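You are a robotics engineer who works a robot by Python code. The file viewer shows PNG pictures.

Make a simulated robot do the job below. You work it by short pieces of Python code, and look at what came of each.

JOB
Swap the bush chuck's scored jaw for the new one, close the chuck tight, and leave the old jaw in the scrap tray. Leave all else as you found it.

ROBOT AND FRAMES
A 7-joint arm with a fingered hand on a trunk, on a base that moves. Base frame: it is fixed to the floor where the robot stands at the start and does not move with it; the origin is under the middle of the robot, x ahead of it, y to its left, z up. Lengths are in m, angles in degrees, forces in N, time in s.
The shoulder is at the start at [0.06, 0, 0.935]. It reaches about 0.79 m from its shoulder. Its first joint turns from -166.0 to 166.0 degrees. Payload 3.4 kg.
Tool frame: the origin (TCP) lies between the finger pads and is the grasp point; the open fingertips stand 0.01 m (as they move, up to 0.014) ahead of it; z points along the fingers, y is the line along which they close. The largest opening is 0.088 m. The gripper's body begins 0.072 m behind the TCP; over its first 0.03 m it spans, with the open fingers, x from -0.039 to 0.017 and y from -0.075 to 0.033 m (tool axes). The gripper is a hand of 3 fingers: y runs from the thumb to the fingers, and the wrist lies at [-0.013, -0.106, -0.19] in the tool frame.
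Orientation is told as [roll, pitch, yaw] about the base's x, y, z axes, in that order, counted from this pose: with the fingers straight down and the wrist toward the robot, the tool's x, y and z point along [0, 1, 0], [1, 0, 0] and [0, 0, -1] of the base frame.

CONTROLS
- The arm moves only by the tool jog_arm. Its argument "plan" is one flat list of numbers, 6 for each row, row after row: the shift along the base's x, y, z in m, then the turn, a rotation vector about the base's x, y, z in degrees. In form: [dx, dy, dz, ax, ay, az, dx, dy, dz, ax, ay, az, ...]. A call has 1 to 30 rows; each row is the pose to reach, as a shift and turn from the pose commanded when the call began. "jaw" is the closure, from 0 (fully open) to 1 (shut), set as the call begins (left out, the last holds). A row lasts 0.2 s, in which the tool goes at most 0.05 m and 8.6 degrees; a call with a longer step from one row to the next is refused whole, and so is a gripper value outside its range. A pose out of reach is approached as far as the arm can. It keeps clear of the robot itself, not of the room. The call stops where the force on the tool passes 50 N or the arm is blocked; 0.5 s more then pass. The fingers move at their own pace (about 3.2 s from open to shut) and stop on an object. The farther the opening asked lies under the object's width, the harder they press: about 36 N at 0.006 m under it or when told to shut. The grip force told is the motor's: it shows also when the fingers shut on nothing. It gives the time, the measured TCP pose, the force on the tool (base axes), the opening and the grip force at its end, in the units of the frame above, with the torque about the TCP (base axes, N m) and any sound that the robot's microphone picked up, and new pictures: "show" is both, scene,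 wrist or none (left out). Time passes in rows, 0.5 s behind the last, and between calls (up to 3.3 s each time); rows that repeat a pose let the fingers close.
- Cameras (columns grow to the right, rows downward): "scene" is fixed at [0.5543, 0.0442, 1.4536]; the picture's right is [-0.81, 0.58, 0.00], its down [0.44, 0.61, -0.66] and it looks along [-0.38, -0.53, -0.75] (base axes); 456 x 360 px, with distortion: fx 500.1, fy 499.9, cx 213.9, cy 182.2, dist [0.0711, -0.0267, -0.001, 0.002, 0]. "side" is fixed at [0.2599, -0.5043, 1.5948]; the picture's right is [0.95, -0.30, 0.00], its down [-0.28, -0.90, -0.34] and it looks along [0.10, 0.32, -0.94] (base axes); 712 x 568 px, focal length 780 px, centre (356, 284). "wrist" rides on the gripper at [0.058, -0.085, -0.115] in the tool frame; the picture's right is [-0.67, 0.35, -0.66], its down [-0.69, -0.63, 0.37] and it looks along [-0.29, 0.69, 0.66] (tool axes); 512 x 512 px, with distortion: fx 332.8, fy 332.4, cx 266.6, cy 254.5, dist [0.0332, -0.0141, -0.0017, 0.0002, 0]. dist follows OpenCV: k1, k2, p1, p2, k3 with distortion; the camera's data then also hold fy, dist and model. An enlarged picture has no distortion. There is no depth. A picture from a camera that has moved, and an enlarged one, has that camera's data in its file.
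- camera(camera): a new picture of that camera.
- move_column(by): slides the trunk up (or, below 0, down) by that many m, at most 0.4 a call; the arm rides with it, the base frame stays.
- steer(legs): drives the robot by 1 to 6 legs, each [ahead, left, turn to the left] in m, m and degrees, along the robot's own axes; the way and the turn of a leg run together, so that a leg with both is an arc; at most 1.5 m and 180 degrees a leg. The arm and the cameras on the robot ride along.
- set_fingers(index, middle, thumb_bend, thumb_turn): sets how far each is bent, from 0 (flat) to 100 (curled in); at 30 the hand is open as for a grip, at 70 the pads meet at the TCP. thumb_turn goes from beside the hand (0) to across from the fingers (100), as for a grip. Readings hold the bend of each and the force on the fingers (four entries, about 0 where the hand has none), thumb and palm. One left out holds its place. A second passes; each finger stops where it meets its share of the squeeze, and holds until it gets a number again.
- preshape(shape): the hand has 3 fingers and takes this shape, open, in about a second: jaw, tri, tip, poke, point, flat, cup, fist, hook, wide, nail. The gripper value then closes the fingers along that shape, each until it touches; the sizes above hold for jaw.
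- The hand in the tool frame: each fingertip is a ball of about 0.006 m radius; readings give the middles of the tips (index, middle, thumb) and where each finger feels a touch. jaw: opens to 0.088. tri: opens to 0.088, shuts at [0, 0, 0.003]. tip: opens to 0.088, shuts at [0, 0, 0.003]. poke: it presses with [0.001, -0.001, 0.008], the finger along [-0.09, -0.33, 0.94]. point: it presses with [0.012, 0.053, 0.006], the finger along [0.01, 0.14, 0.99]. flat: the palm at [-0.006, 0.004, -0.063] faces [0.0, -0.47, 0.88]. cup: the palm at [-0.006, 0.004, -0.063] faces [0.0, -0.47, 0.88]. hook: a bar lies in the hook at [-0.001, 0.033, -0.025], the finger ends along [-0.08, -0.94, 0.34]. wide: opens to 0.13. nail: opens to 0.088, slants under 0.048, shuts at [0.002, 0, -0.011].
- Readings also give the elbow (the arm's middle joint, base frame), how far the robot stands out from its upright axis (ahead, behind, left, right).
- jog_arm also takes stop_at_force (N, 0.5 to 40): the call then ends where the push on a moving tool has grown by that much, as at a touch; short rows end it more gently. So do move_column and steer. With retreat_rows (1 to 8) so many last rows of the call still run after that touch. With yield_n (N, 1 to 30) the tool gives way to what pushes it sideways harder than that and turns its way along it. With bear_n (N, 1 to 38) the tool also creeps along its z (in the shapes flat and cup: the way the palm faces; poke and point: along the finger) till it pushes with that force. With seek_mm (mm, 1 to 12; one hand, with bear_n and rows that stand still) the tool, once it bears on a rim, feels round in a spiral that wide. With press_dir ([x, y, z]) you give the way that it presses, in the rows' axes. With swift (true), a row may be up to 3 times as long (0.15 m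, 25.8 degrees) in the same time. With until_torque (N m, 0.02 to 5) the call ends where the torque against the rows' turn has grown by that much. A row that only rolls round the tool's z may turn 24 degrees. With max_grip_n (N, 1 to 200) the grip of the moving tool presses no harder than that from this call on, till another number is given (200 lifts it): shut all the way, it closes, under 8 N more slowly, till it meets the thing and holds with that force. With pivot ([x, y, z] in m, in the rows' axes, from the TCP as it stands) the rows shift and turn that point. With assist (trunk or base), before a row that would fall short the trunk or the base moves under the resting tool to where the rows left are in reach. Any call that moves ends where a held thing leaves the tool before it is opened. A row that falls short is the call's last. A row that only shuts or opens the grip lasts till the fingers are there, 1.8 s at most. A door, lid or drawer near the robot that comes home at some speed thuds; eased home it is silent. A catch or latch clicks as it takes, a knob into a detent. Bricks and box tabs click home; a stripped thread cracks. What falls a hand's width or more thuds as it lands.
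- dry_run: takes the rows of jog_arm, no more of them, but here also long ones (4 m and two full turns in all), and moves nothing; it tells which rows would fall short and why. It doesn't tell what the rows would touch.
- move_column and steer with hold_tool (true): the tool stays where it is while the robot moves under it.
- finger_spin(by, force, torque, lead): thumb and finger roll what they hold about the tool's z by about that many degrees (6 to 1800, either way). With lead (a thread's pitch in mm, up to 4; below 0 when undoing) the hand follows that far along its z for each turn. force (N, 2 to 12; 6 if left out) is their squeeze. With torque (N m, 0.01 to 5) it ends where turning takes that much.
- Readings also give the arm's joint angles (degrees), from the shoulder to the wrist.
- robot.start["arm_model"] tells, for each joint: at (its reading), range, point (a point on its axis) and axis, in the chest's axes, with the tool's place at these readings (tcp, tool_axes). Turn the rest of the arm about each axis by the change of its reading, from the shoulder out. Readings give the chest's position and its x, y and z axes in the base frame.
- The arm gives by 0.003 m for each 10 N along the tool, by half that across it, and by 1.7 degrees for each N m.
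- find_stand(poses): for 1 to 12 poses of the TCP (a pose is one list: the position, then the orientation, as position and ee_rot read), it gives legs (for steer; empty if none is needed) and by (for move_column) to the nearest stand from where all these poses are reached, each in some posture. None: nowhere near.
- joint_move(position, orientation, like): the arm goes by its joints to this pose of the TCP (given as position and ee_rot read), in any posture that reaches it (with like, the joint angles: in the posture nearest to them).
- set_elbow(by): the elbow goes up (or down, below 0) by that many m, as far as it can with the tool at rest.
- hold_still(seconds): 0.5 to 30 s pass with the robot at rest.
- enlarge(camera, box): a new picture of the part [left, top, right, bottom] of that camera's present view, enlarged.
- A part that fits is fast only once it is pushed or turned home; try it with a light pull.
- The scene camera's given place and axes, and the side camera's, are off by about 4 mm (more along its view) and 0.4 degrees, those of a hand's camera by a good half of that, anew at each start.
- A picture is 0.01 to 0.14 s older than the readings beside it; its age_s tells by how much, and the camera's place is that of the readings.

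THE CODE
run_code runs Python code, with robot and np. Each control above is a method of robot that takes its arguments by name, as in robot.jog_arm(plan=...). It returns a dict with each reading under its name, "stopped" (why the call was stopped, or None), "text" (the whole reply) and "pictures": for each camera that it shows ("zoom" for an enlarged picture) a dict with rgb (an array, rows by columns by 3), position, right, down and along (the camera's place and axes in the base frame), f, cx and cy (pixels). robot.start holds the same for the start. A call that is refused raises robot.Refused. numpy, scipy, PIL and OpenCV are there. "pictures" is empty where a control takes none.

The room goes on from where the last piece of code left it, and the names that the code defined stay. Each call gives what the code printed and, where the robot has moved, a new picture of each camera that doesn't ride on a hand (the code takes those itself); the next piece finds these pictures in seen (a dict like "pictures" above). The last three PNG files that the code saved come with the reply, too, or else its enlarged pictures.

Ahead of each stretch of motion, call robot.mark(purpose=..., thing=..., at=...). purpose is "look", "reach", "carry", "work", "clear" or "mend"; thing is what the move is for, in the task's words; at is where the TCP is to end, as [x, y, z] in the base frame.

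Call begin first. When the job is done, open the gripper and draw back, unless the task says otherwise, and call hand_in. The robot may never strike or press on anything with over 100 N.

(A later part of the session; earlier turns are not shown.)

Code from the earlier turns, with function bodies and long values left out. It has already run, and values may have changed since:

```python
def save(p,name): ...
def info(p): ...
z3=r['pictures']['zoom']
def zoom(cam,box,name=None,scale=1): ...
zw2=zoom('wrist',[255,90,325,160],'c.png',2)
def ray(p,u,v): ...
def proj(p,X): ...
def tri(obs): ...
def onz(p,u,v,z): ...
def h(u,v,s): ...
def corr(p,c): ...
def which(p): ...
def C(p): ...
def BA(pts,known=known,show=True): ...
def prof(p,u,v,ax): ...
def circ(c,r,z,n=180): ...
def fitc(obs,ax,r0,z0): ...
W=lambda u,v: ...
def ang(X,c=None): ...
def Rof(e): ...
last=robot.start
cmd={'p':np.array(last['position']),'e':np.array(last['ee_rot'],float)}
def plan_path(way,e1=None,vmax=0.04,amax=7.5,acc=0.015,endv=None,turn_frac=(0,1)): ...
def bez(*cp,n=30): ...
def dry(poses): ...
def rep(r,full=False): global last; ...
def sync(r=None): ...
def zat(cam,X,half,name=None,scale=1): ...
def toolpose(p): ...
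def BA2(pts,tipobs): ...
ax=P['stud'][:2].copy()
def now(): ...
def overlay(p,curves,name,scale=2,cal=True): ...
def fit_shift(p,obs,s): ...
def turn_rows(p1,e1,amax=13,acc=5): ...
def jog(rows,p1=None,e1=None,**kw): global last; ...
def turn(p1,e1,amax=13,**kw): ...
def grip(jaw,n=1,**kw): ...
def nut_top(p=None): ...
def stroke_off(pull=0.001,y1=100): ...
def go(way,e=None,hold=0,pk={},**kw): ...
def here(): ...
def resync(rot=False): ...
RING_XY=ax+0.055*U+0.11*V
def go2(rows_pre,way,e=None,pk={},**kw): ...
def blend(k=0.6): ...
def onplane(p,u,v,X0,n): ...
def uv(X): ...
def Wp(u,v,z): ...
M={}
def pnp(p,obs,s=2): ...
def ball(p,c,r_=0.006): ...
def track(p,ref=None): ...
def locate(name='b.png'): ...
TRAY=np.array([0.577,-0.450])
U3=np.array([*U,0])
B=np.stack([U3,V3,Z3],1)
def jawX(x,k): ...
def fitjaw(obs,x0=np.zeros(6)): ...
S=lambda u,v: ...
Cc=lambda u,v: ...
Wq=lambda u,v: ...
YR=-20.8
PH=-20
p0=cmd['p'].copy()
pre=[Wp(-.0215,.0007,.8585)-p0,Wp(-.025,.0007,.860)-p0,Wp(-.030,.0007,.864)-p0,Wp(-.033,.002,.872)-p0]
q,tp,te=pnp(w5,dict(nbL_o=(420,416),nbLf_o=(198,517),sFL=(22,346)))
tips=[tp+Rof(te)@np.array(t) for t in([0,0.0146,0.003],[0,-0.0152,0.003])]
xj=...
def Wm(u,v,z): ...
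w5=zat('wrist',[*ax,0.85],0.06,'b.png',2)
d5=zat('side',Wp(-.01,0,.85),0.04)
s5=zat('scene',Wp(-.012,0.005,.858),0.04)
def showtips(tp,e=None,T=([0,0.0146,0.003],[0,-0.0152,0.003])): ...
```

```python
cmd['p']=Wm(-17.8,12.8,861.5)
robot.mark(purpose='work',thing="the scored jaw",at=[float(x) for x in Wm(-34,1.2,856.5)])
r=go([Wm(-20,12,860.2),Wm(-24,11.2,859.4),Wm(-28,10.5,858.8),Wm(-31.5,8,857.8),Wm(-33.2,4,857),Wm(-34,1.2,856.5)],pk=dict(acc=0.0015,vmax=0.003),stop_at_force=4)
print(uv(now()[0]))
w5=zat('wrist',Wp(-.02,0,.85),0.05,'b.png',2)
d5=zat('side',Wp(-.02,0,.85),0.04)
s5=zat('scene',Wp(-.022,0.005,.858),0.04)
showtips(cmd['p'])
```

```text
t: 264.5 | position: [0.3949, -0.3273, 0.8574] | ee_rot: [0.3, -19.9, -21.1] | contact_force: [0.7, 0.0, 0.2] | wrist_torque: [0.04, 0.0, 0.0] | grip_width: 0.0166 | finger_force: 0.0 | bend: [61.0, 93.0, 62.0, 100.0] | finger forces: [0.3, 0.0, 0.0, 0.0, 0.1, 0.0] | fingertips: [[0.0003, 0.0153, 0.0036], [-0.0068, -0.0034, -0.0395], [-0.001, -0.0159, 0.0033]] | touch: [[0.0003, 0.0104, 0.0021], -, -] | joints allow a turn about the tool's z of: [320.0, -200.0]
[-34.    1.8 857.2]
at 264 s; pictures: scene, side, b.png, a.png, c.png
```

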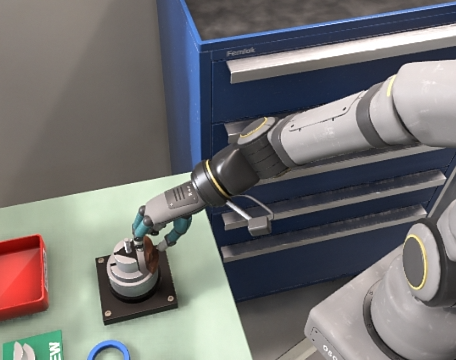

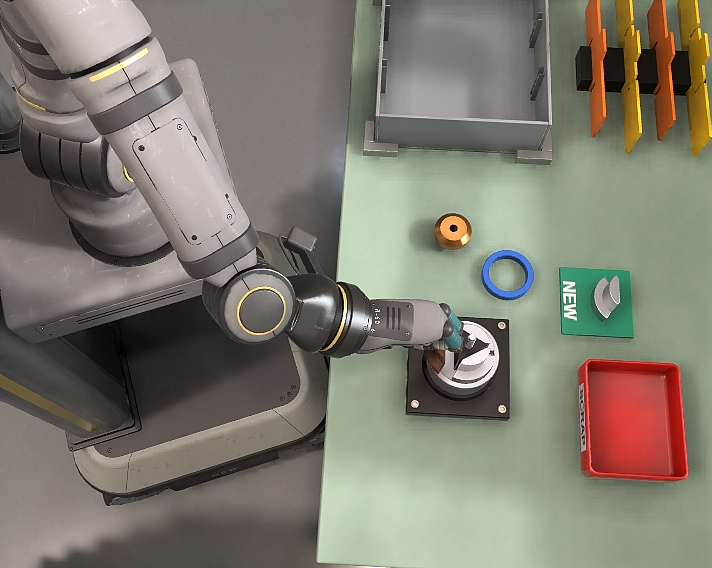

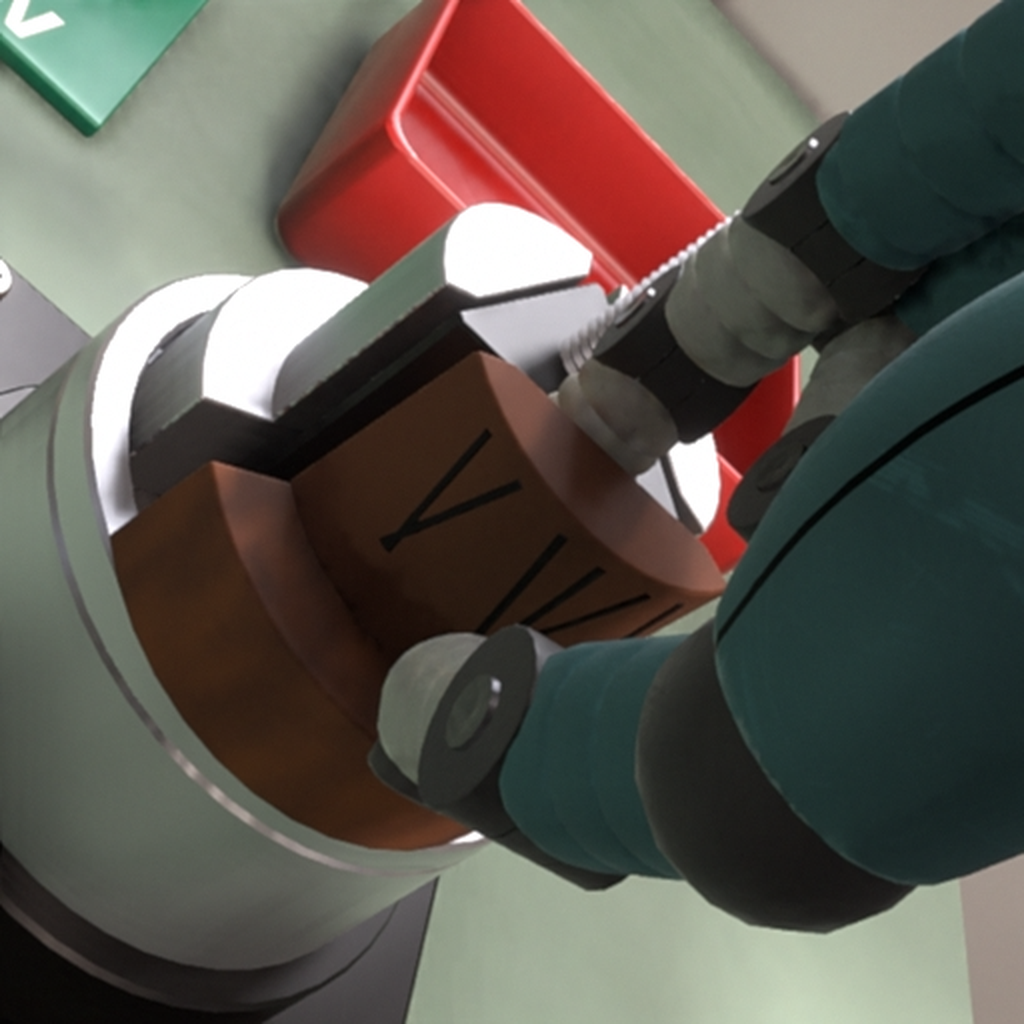

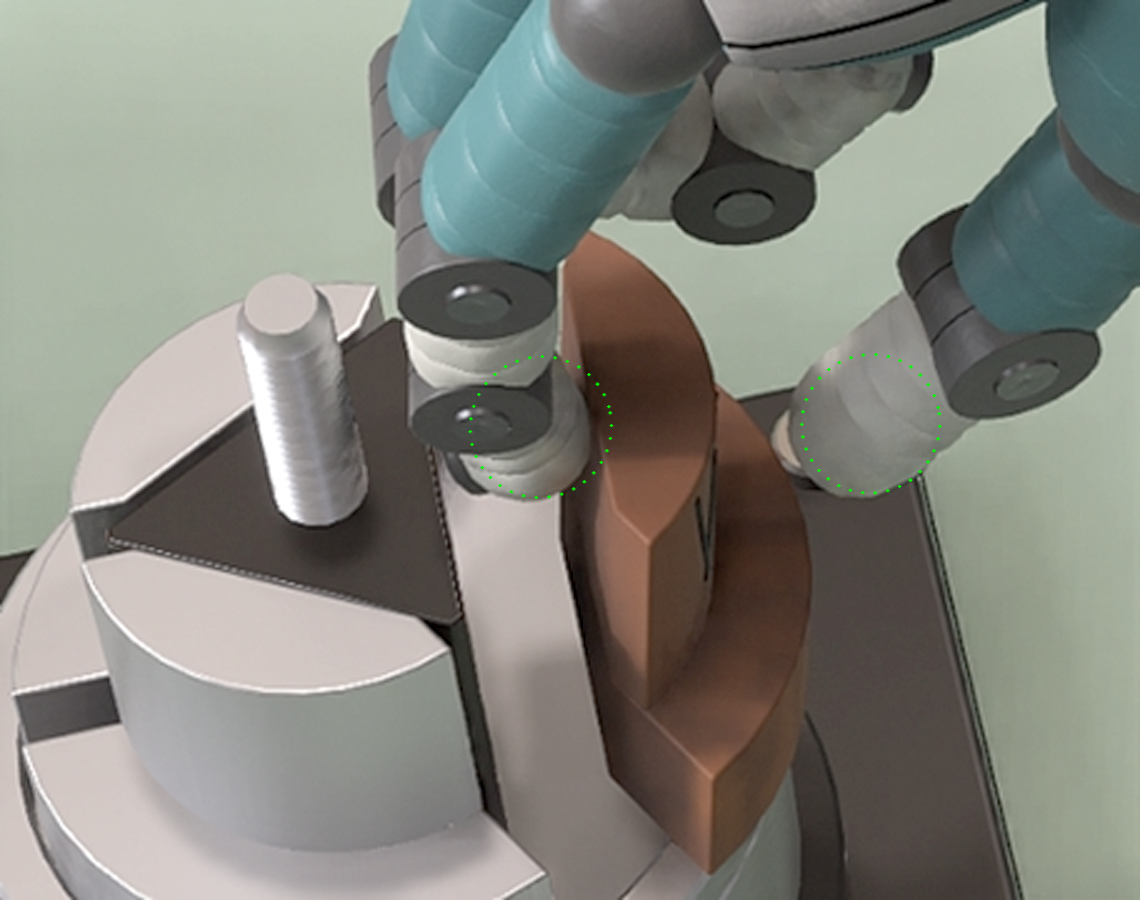

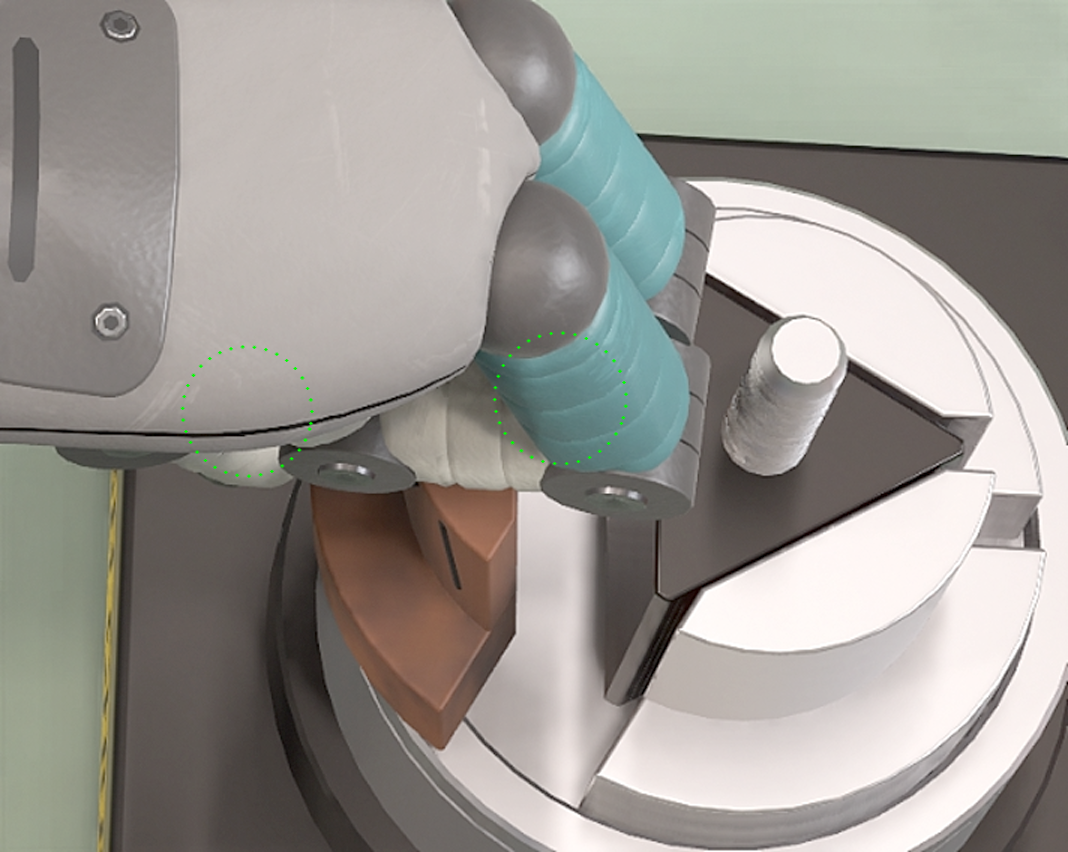

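```python
xj=fitjaw([(d5,'soR',(441,708),1.5),(d5,'boR',(441,749),1.5),(d5,'toR',(487,558),1.5),(d5,'tiR',(513,518),1.5),(s5,'soL',(712,779),2.5),(s5,'boL',(711,874),2.5),(s5,'toL',(648,542),2.5),(s5,'tiL',(616,511),2.5),(s5,'biL',(611,775),2.5)],xj)
print('thumb',[uv(x) if i==0 else x for i,x in enumerate(tri([(C(s5),*h(858,430,2.5)),(C(d5),*h(252,423,1.5))]))])
```

```text
res [-0.1  0.1 -0.   0.1  0.  -0.1  0.1 -0.1  0.1 -0.2 -0.1  0.1  0.2  0.  -0.2 -0.1 -0.   0.2]
rot [-0.3248 -6.0051  0.3543]
toL [-26.2  17.9 862.9]; toR [-26.  -15.4 863.1]; tiL [-23.9  14.1 863.1]; tiR [-23.7 -11.6 863.3]; soL [-27.9  25.4 836.5]; soR [-27.6 -23.2 836.8]; siL [-23.5  17.7 837. ]; siR [-23.3 -15.6 837.2]; boL [-26.2  25.3 820.6]; boR [-26.  -23.3 820.9]; biL [-19.5  13.9 821.4]; biR [-19.3 -11.8 821.5]; bm [-38.6   0.9 819.4]; tm [-34.3   1.2 862.1]; com [-28.5   1.1 836.9]; 
thumb [array([-46.4,   0.5, 846.8]), array([0.2, 0.2])]
at 264 s; pictures: none, as the robot has not moved
```

```python
cmd['p']=Wm(-33.1,0.7,855.4)
d=Wm(-33.5,1.2,855.2)-cmd['p']
r=jog([[*d,0,0,0]]*4,cmd['p']+d,jaw=1.0,max_grip_n=9); rep(r)
robot.mark(purpose='carry',thing="the scored jaw",at=[*map(float,TRAY),0.80])
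ff=r['finger forces']
if ff[0]>3 and ff[4]>3:
    r=go([cmd['p']+[0,0,0.004]],pk=dict(acc=0.002))
w5=zat('wrist',Wp(-.02,0,.85),0.05,'b.png',2)
d5=zat('side',Wp(-.02,0,.85),0.04,'c.png',1.5)
s5=zat('scene',Wp(-.022,0.005,.853),0.04,'a.png',2.5)
```

```text
t: 266.2 | position: [0.3944, -0.3271, 0.8571] | ee_rot: [0.3, -19.9, -21.1] | contact_force: [-0.3, 0.9, 0.0] | mean force: [-0.22, 0.3, -0.33] | wrist_torque: [-0.03, 0.01, 0.02] | grip_width: 0.0066 | finger_force: 8.9 | bend: [67.0, 99.0, 66.0, 100.0] | finger forces: [7.9, 0.0, 0.0, 0.1, 8.3, 0.1] | fingertips: [[0.0021, 0.008, 0.0036], [-0.006, -0.0027, -0.0469], [-0.0001, -0.0096, 0.0022]] | touch: [[0.0014, 0.005, 0.003], -, [-0.0003, -0.0064, 0.0029]] | joints allow a turn about the tool's z of: [320.0, -200.0]
t: 267.2 | position: [0.3943, -0.3273, 0.8607] | ee_rot: [0.2, -19.9, -21.1] | contact_force: [0.0, 0.7, -0.5] | wrist_torque: [-0.02, -0.01, -0.03] | grip_width: 0.0065 | finger_force: 8.6 | bend: [67.0, 100.0, 66.0, 100.0] | finger forces: [7.7, 0.2, 0.0, 0.0, 8.0, 0.1] | fingertips: [[0.0021, 0.008, 0.0036], [-0.0066, -0.0017, -0.0492], [-0.0001, -0.0096, 0.0022]] | touch: [[0.001, 0.0054, 0.0027], -, [-0.0002, -0.0055, 0.0026]] | joints allow a turn about the tool's z of: [310.0, -200.0]
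at 267 s; pictures: scene, side, b.png, c.png, a.png
```

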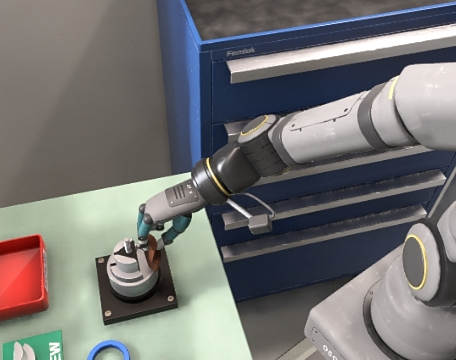

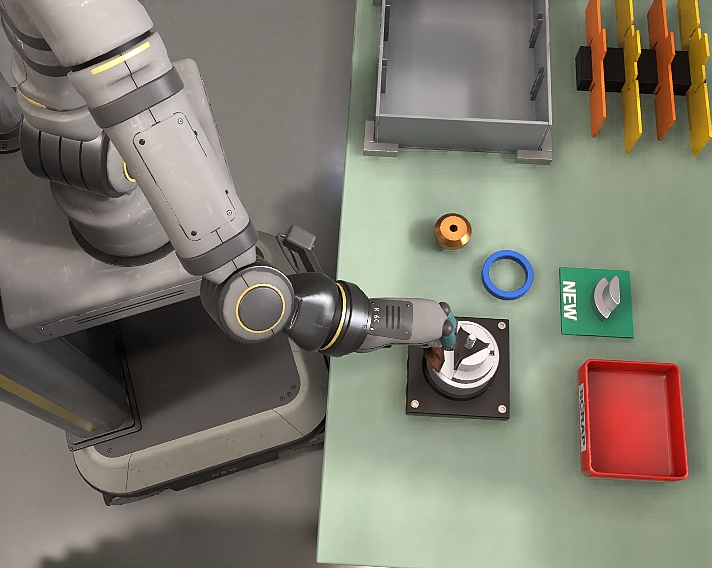

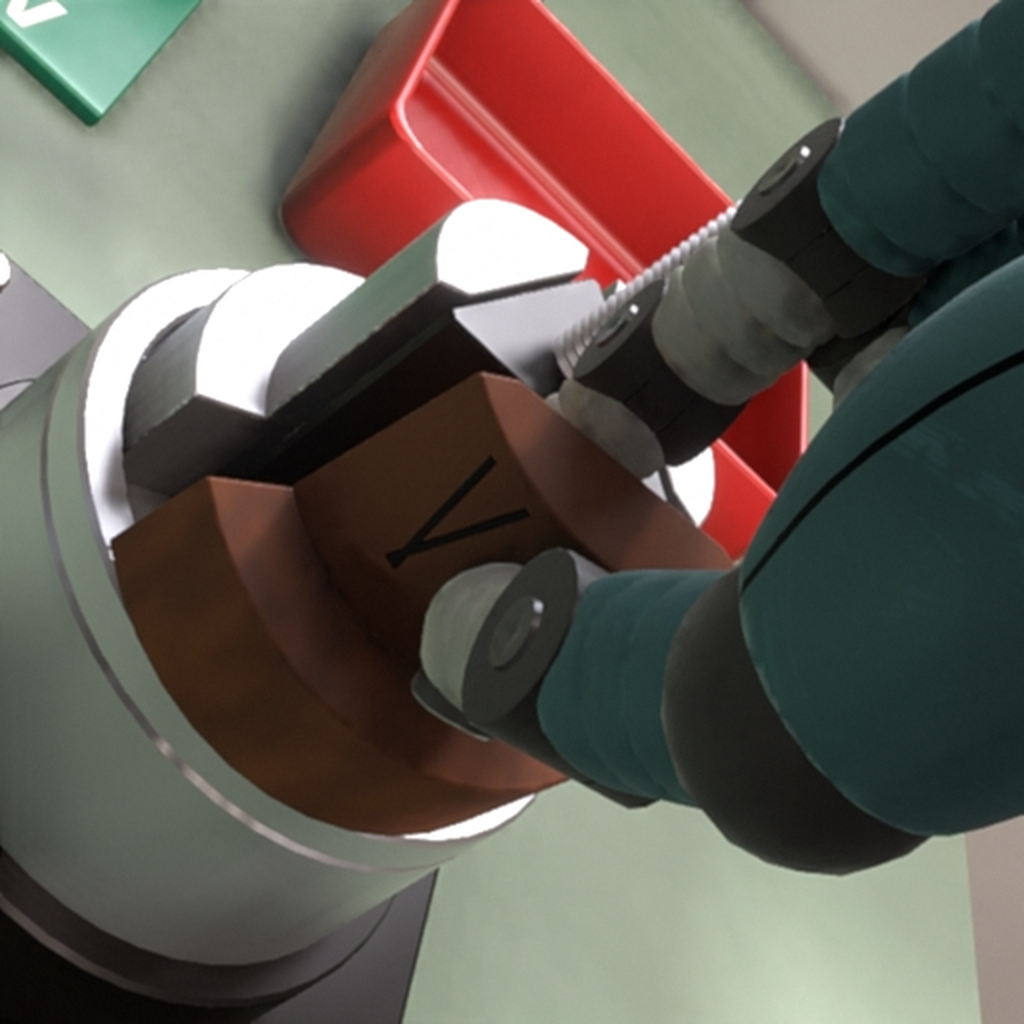

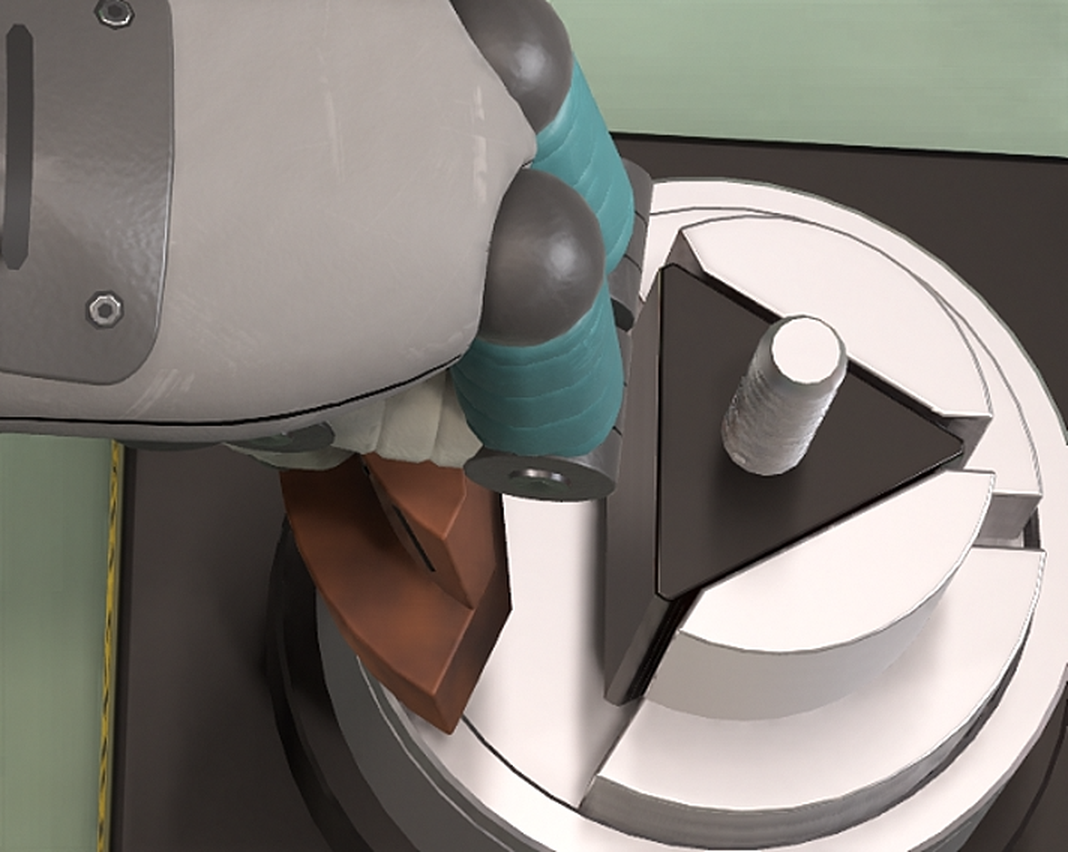

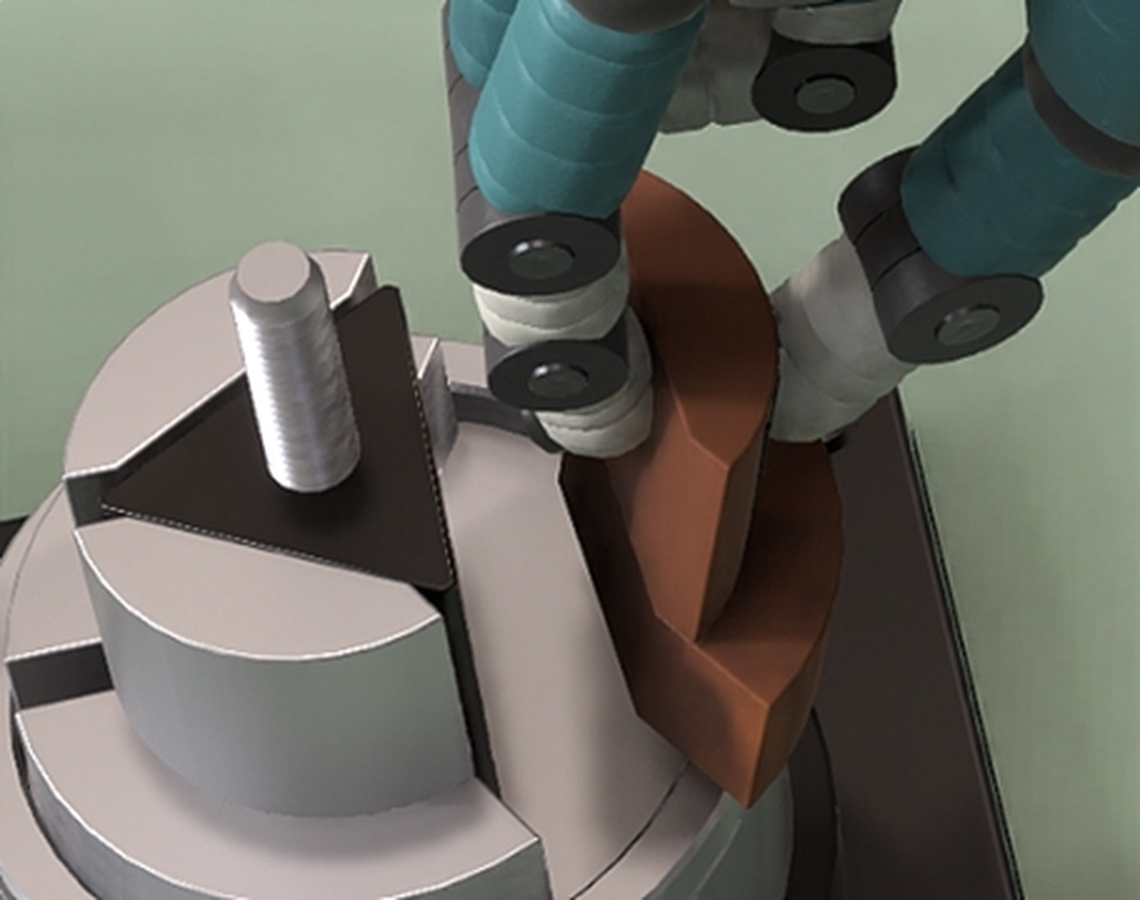

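```python
xj=fitjaw([(d5,'soR',(433,697),1.5),(d5,'boR',(451,736),1.5),(d5,'toR',(438,538),1.5),(d5,'tiR',(463,500),1.5),(d5,'biR',(511,607),1.5),(s5,'soL',(766,705),2.5),(s5,'boL',(749,808),2.5),(s5,'toL',(728,467),2.5),(s5,'tiL',(693,437),2.5),(s5,'biL',(636,713),2.5),(s5,'biR',(559,483),2.5)],xj)
p=cmd['p']; T=np.array([*TRAY,0.808])
way=bez(p,p+[0,0,0.07]-0.008*U3,Wp(-.04,-.04,.97),Wp(.12,-.06,.96),T+[0,0,0.08],T)
print([uv(x) for x in way[::3]])
```

```text
res [-0.2 -0.2 -0.1 -0.1  0.2  0.2 -0.  -0.3 -0.   0.4  0.3  0.  -0.2  0.1  0.2 -0.1 -0.2 -0.2  0.   0.3 -0.2 -0.1]
rot [ -0.1622 -11.8882   6.041 ]
toL [-34.1  18.  866.7]; toR [-30.7 -15.2 867.1]; tiL [-31.5  14.4 867.2]; tiR [-28.8 -11.1 867.6]; soL [-33.9  25.3 840.2]; soR [-28.8 -23.  840.9]; siL [-28.8  18.2 841.2]; siR [-25.3 -14.9 841.7]; boL [-30.6  25.5 824.6]; boR [-25.5 -22.9 825.2]; biL [-22.8  14.8 826.1]; biR [-20.1 -10.8 826.5]; bm [-40.3  -0.  822.3]; tm [-40.4   0.5 865.2]; com [-32.1   1.1 840.7]; 
[array([-34.7,   0.7, 870.9]), array([-34. ,  -5.1, 901.4]), array([-23. , -14.9, 923.9]), array([ -0.2, -25.9, 937.3]), array([ 32.5, -36. , 941.1]), array([ 71.1, -43.8, 934.8]), array([110.3, -48.6, 918.6]), array([144.4, -50.4, 893.4]), array([168.8, -50.1, 860.3]), array([180.1, -49.2, 821.7])]
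at 267 s; pictures: none, as the robot has not moved
```

```python
r=go(way,[0,-8,YR],pk=dict(vmax=0.03,acc=0.008,endv=0.006,turn_frac=(0.1,0.8)))
if r['finger forces'][0]>3:
    r=go([[*TRAY,0.792]],pk=dict(vmax=0.0025),stop_at_force=2.5)
print(now(),last['joint angles'])
w5=zat('wrist',[*TRAY,0.785],0.06,'b.png',1.5)
d5=zat('side',[*TRAY,0.785],0.08,'c.png',1.2)
```

```text
t: 271.6 | position: [0.5776, -0.449, 0.8096] | ee_rot: [0.3, -7.8, -20.8] | contact_force: [0.3, -0.6, -1.5] | wrist_torque: [-0.02, -0.02, 0.0] | grip_width: 0.0066 | finger_force: 9.6 | bend: [67.0, 100.0, 66.0, 100.0] | finger forces: [7.5, 0.0, 0.1, 0.0, 7.4, 0.0] | fingertips: [[0.0021, 0.008, 0.0036], [-0.0066, -0.0017, -0.0492], [0.0005, -0.0102, 0.002]] | touch: [[0.0016, 0.005, 0.003], -, [0.0007, -0.007, 0.0029]] | joints allow a turn about the tool's z of: [10.0, -50.0]
t: 273.6 | position: [0.5771, -0.4494, 0.7988] | ee_rot: [0.3, -7.8, -20.8] | contact_force: [-0.9, -0.1, 0.2] | wrist_torque: [0.01, 0.01, -0.01] | grip_width: 0.0066 | finger_force: 9.4 | bend: [67.0, 100.0, 66.0, 100.0] | finger forces: [8.2, 0.0, 0.0, 0.0, 8.3, 0.0] | fingertips: [[0.0021, 0.008, 0.0036], [-0.0066, -0.0017, -0.0492], [0.0005, -0.0102, 0.002]] | touch: [[0.0021, 0.0045, 0.0031], -, [0.0011, -0.0063, 0.0031]] | joints allow a turn about the tool's z of: [10.0, -50.0] | stopped in row 7: the force on the tool changed by as much as was asked; the commanded pose now lies on the row's line, as far along as the tool got
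(array([ 0.5777, -0.4488,  0.7977]), array([  0.3392,  -7.8809, -20.8185])) [-101.6, -52.5, -133.8, 78.1, -25.5, 21.5, -17.1]
at 274 s; pictures: scene, side, b.png, c.png
```

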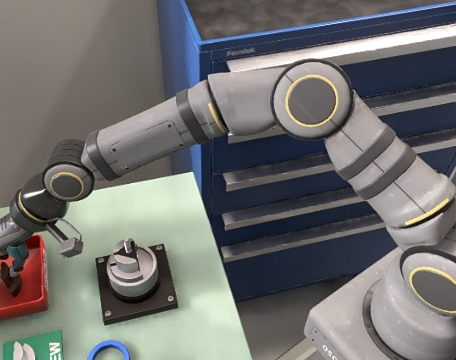

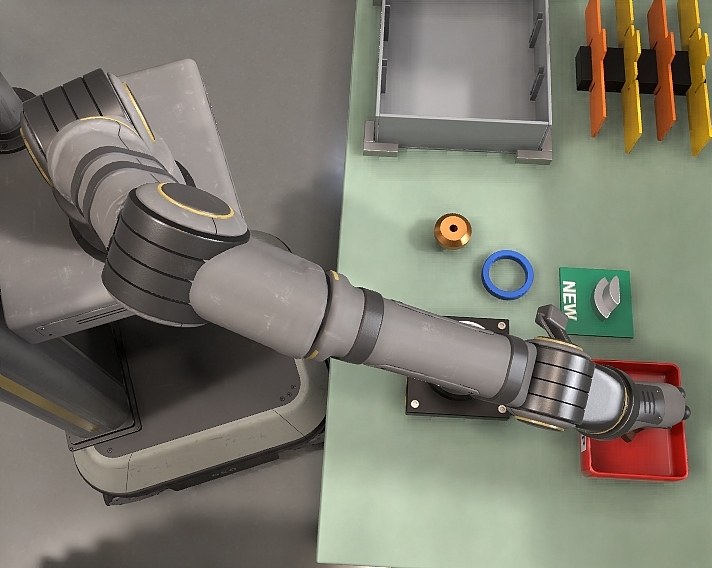

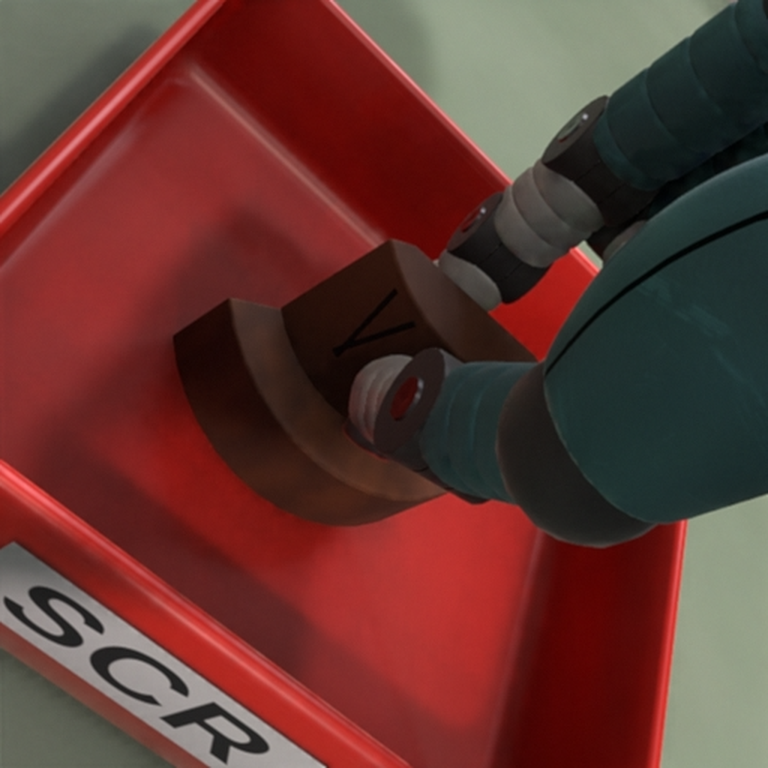

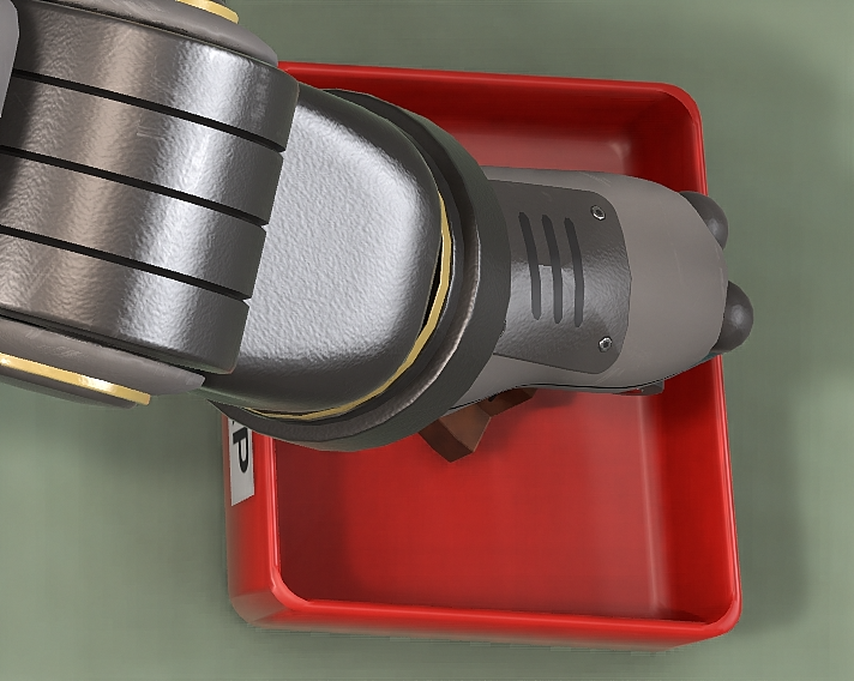

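```python
xn=fitjaw([(z3,'toL',(469,122),1),(z3,'toR',(479,294),1),(z3,'tiL',(483,141),1),(z3,'tiR',(490,275),1),(z3,'soL',(399,131),1),(z3,'soR',(412,378),1),(z3,'boR',(388,405),1),(zw2,'toL',(698,159),2),(zw2,'toR',(827,385),2),(zw2,'soL',(509,242),2)],np.array([.18,.085,-.05,0,0,0]))
PC=jawX(xn,np.array([[-.0157,0,.035]]))[0]; EN=[0,-5,YR+np.degrees(xn[5])]
TN=PC-Rof(EN)@np.array([0,-0.0005,0.003]); print(TN,uv(TN),EN)
t=dry([[*(TN+[0,0,.03]),*EN],[*TN,*EN],[*(TN+[0,0,.1]),*EN],[*Wm(-28,0,930),0,-24,YR-6],[*Wm(-31,0,852),0,-24,YR-6]]); print(t)
robot.mark(purpose='clear',thing="the scored jaw",at=[*map(float,TRAY),0.80])
r=grip(0.70); rep(r)
robot.mark(purpose='reach',thing="the new jaw",at=[float(x) for x in TN])
p=cmd['p']
r=go(bez(p,p+[-.003,0,0.06],TN+[-.003,0,0.065],TN+[0,0,0.020]),EN,pk=dict(vmax=0.03,acc=0.010,endv=0.006))
print(uv(now()[0]),uv(np.array(last['position'])))
w5=zat('wrist',PC,0.06,'b.png',2)
d5=zat('side',PC,0.05,'c.png',1.5)
```

```text
res [-0.2 -0.7 -0.1 -0.3 -0.1 -0.5  0.1 -0.4  0.1 -0.5  0.1 -0.4 -0.2 -0.5  0.3  0.9  0.6  0.9  0.3  1. ]
rot [-0.2789 -0.2659 -0.1023]
toL [165.1 101.7 805.3]; toR [165.1  68.4 805.4]; tiL [167.5  97.9 805.3]; tiR [167.4  72.2 805.4]; soL [160.9 109.2 779.2]; soR [160.8  60.6 779.4]; siL [165.3 101.5 779.3]; siR [165.2  68.2 779.4]; boL [160.9 109.1 763.2]; boR [160.9  60.5 763.4]; biL [167.7  97.7 763.3]; biR [167.6  72.  763.4]; bm [148.3  84.8 763.3]; tm [156.9  85.  805.3]; com [160.1  84.9 779.6]; 
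[ 0.6074 -0.3182  0.8014] [162.5  85.  801.4] [0, -5, np.float64(-20.90228959183083)]
would fall short: row 4 (row 4: the arm would meet the robot's body; short by 0.032 m and 3.0 degrees; another posture of the arm reaches the last pose; with assist the robot looks for a place from which the rows are in reach)
fingertips at the last pose, as now bent (base frame): [[0.404, -0.331, 0.853], [0.373, -0.326, 0.897], [0.389, -0.324, 0.847]]
t: 275.1 | position: [0.5769, -0.4496, 0.7985] | ee_rot: [0.3, -7.8, -20.8] | contact_force: [-0.2, 0.3, 1.1] | mean force: [0.15, -0.03, 0.21] | wrist_torque: [-0.01, -0.05, 0.0] | grip_width: 0.0261 | finger_force: 0.1 | bend: [57.0, 93.0, 58.0, 100.0] | finger forces: [0.0, 0.0, 0.1, 0.0, 0.0, 0.0] | fingertips: [[-0.0003, 0.019, 0.0032], [-0.0084, -0.0028, -0.0402], [0.0001, -0.02, 0.0018]] | joints allow a turn about the tool's z of: [10.0, -50.0]
t: 277.8 | position: [0.6064, -0.3166, 0.8224] | ee_rot: [0.4, -5.3, -21.0] | contact_force: [0.0, -0.7, 0.3] | wrist_torque: [-0.03, 0.0, 0.01] | grip_width: 0.0265 | finger_force: 0.0 | bend: [57.0, 93.0, 58.0, 100.0] | finger forces: [0.0, 0.0, 0.0, 0.0, 0.0, 0.0] | fingertips: [[-0.0003, 0.019, 0.0032], [-0.0084, -0.0028, -0.0402], [0.0001, -0.02, 0.0018]] | joints allow a turn about the tool's z of: [120.0, -90.0]
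[159.8  86.3 822.4] [160.9  86.1 822.4]
at 278 s; pictures: scene, side, b.png, c.png
```

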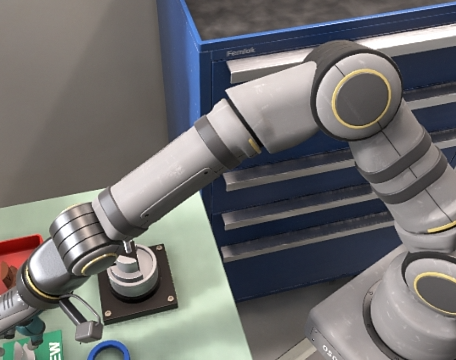

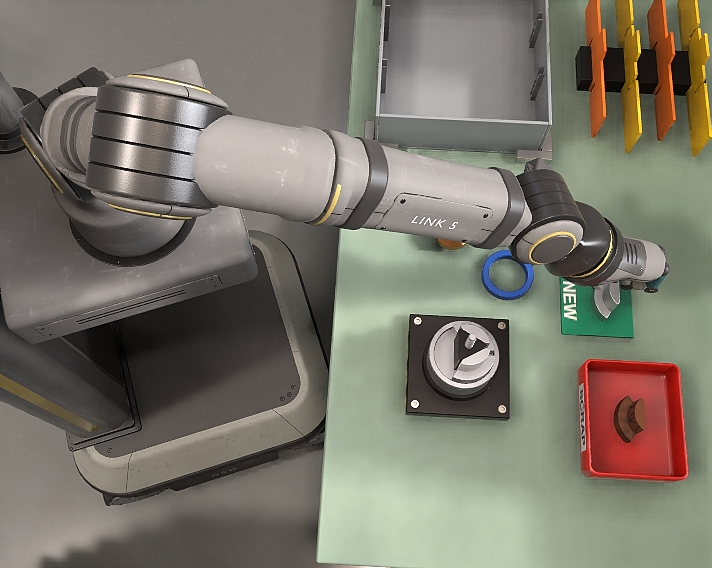

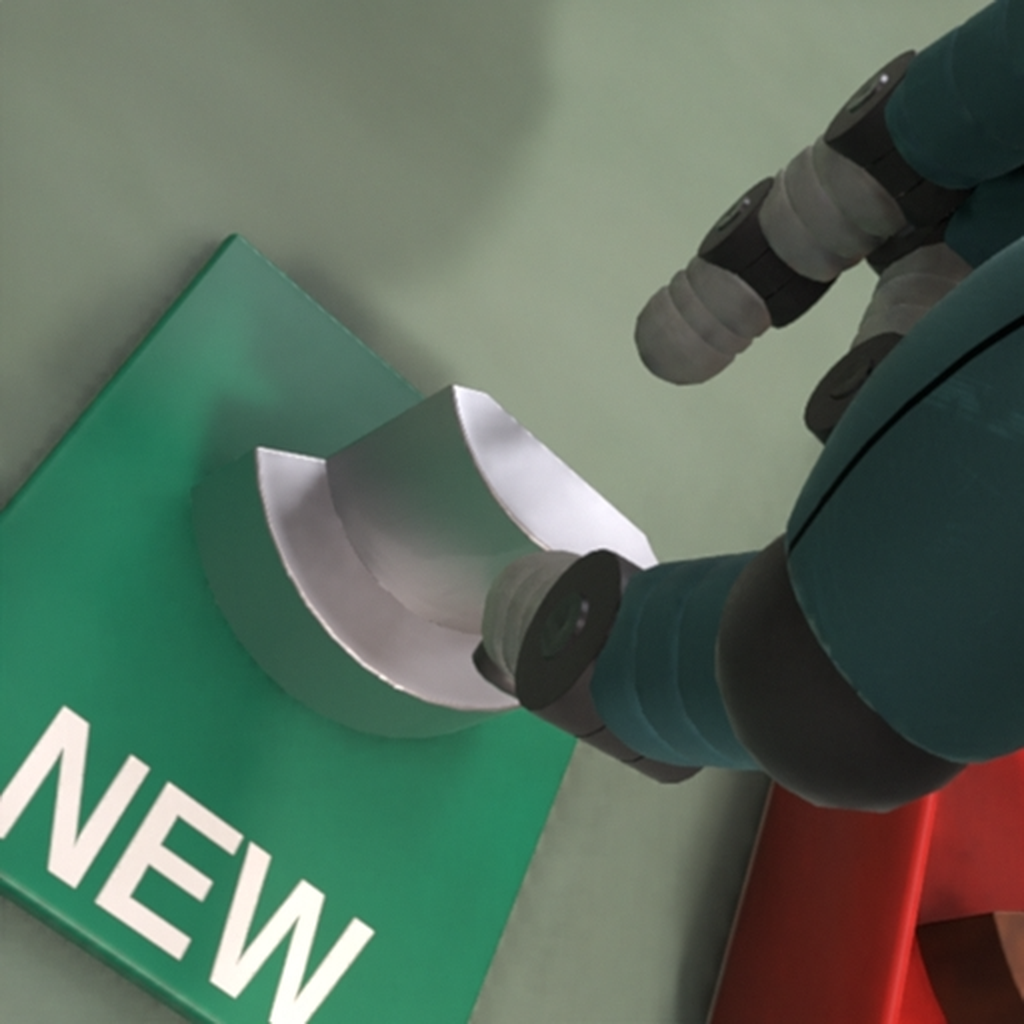

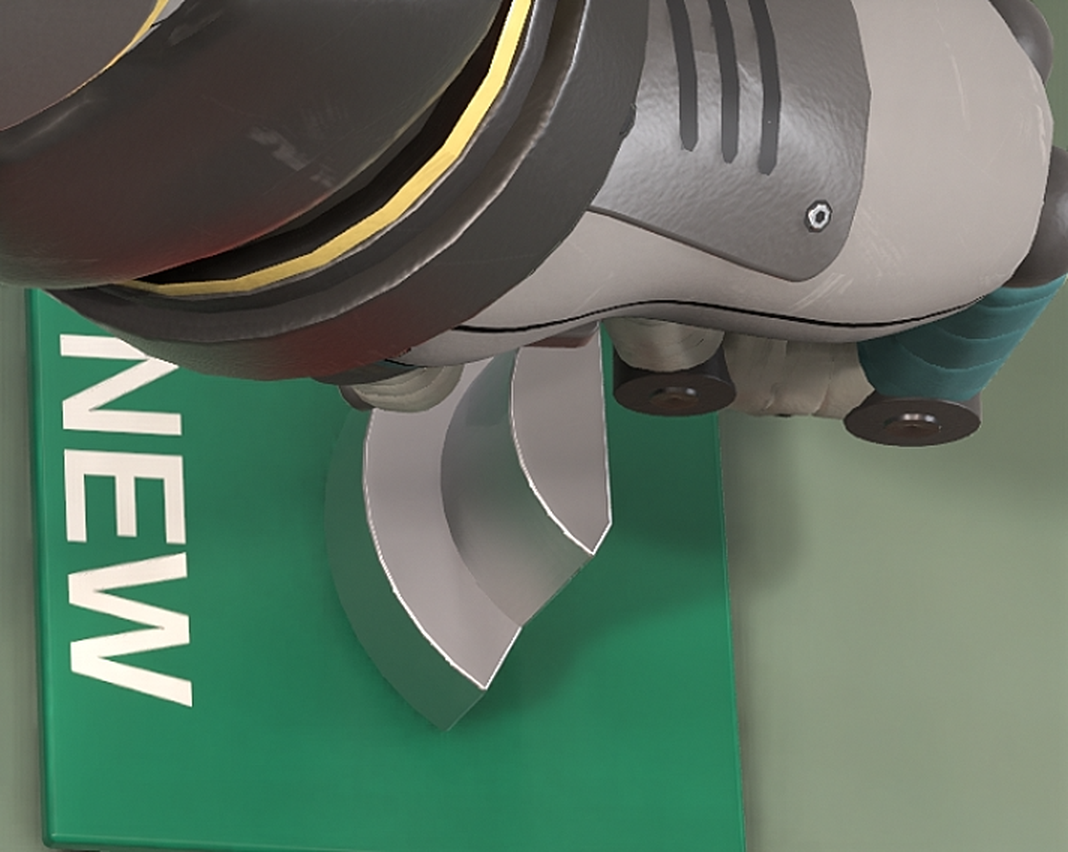

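```python
for k,(u,v),z in [('toL',(469,122),.8045),('tiL',(483,141),.8045),('tiR',(490,275),.8045),('toR',(479,294),.8045),('soL',(399,131),.7785),('soR',(412,378),.7785),('gFL',(548,95),.7625)]:
    M['n_'+k]=onz(C(z3),u,v,z); print(k,uv(M['n_'+k]))
q,tp,te=pnp(w5,dict(n_toL=(454,385),n_tiL=(486,392),n_tiR=(645,534),n_soL=(257,447),n_gFL=(235,234)))
print('thumb from side',uv(onz(C(d5),*h(412,360,1.5),tp[2]-0.0045)),uv(tp+Rof(te)@np.array([0,-.0197,.0028])))
for ph in(-20,-24):
  for y in(YR,YR-6):
    t=dry([[*TN,*EN],[*Wm(140,80,880),*EN],[*Wm(40,60,930),0,-10,y],[*Wm(-28,0,930),0,-15,y],[*Wm(-31,0,875),0,ph,y],[*Wm(-31,0,852),0,ph,y]]); print(ph,y,t.split('finger')[0])
print(last['joint angles'],last['elbow'])
print(robot.find_stand(poses=[[*map(float,Wm(-31,0,852)),0,-24,YR-3],[*map(float,Wm(-31,0,920)),0,-24,YR-3]])['text'])
```

```text
toL [165.5 101.2 804.5]
tiL [167.8  97.7 804.5]
tiR [167.7  72.1 804.5]
toR [165.5  68.4 804.5]
soL [161.  108.9 778.5]
soR [161.   60.5 778.5]
gFL [194.8 124.2 762.5]
pnp tcp [160.1  86.2 821.9] [  0.39  -5.32 -21.04] res mm [-0.09  0.06 -0.12 -0.08 -0.11  0.09 -0.01  0.15  0.32 -0.23]
thumb from side [142.7  85.1 817.4] [140.8  86.3 817.3]
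-20 -20.8 would fall short: row 5, 6 (row 5: the arm would meet the robot's body; short by 0.037 m and 3.0 degrees; another posture of the arm reaches the last pose; with assist the robot looks for a place from which the rows are in reach)

-20 -26.8 would fall short: row 5, 6 (row 5: the arm would meet the robot's body; short by 0.035 m and 4.0 degrees; another posture of the arm reaches the last pose; with assist the robot looks for a place from which the rows are in reach)

-24 -20.8 would fall short: row 5, 6 (row 5: the arm would meet the robot's body; short by 0.045 m and 7.0 degrees; another posture of the arm reaches the last pose; with assist the robot looks for a place from which the rows are in reach)

-24 -26.8 would fall short: row 5, 6 (row 5: the arm would meet the robot's body; short by 0.046 m and 8.0 degrees; another posture of the arm reaches the last pose; with assist the robot looks for a place from which the rows are in reach)

[-109.2, -37.2, -131.9, 96.5, -47.4, 19.3, 21.9] [0.2116, -0.2067, 1.1299]
legs: []
by: 0.0
at 278 s; pictures: scene, side
```

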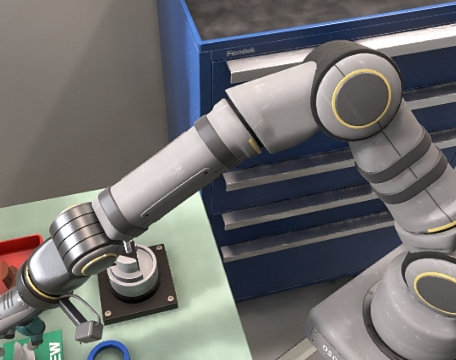

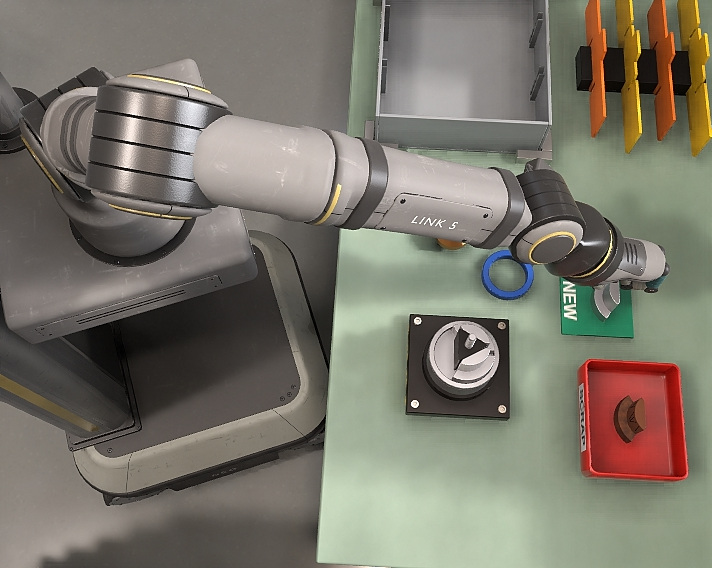

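```python
off=np.array([0.07,-0.04,0])
for ph in(-25,):
  for y in(YR+3,YR-8):
    t=dry([[*TN,*EN],[*Wm(160,80,900),*EN],[*(Wm(-28,10,930)+off),0,-15,y],[*(Wm(-31,0,875)+off),0,ph,y],[*(Wm(-33,0,850)+off),0,ph,y],[*(Wm(-10,20,900)+off),0,-10,YR],[*(np.array([*RING_XY,.77])+off),0,0,YR]]); print(ph,y,t.split('finger')[0])
cmd['p']=Wm(160.3,86.1,821.9); cmd['e']=np.array([0.3,-5.2,-21.0])
r=go([Wm(162.0,84.9,812),Wm(162.4,84.8,800.5)],[0,-5,-20.9],pk=dict(acc=0.004,endv=0.003),jaw=0.80)
w5=zat('wrist',PC,0.06,'b.png',2)
d5=zat('side',PC,0.05,'c.png',1.5)
print(uv(now()[0]))
```

```text
-25 -17.8 every row is in reach

-25 -28.8 every row is in reach

t: 279.3 | position: [0.6074, -0.3197, 0.8017] | ee_rot: [0.1, -4.7, -21.1] | contact_force: [-0.3, -0.7, 0.8] | wrist_torque: [-0.03, -0.03, 0.05] | grip_width: 0.0166 | finger_force: 0.1 | bend: [60.0, 93.0, 62.0, 100.0] | finger forces: [0.0, 0.0, 0.0, 0.0, 0.0, 0.0] | fingertips: [[0.0004, 0.0161, 0.0038], [-0.0057, -0.0029, -0.0404], [0.0003, -0.0153, 0.0011]] | joints allow a turn about the tool's z of: [120.0, -90.0]
[163.5  84.1 800.4]
at 279 s; pictures: scene, side, b.png, c.png
```

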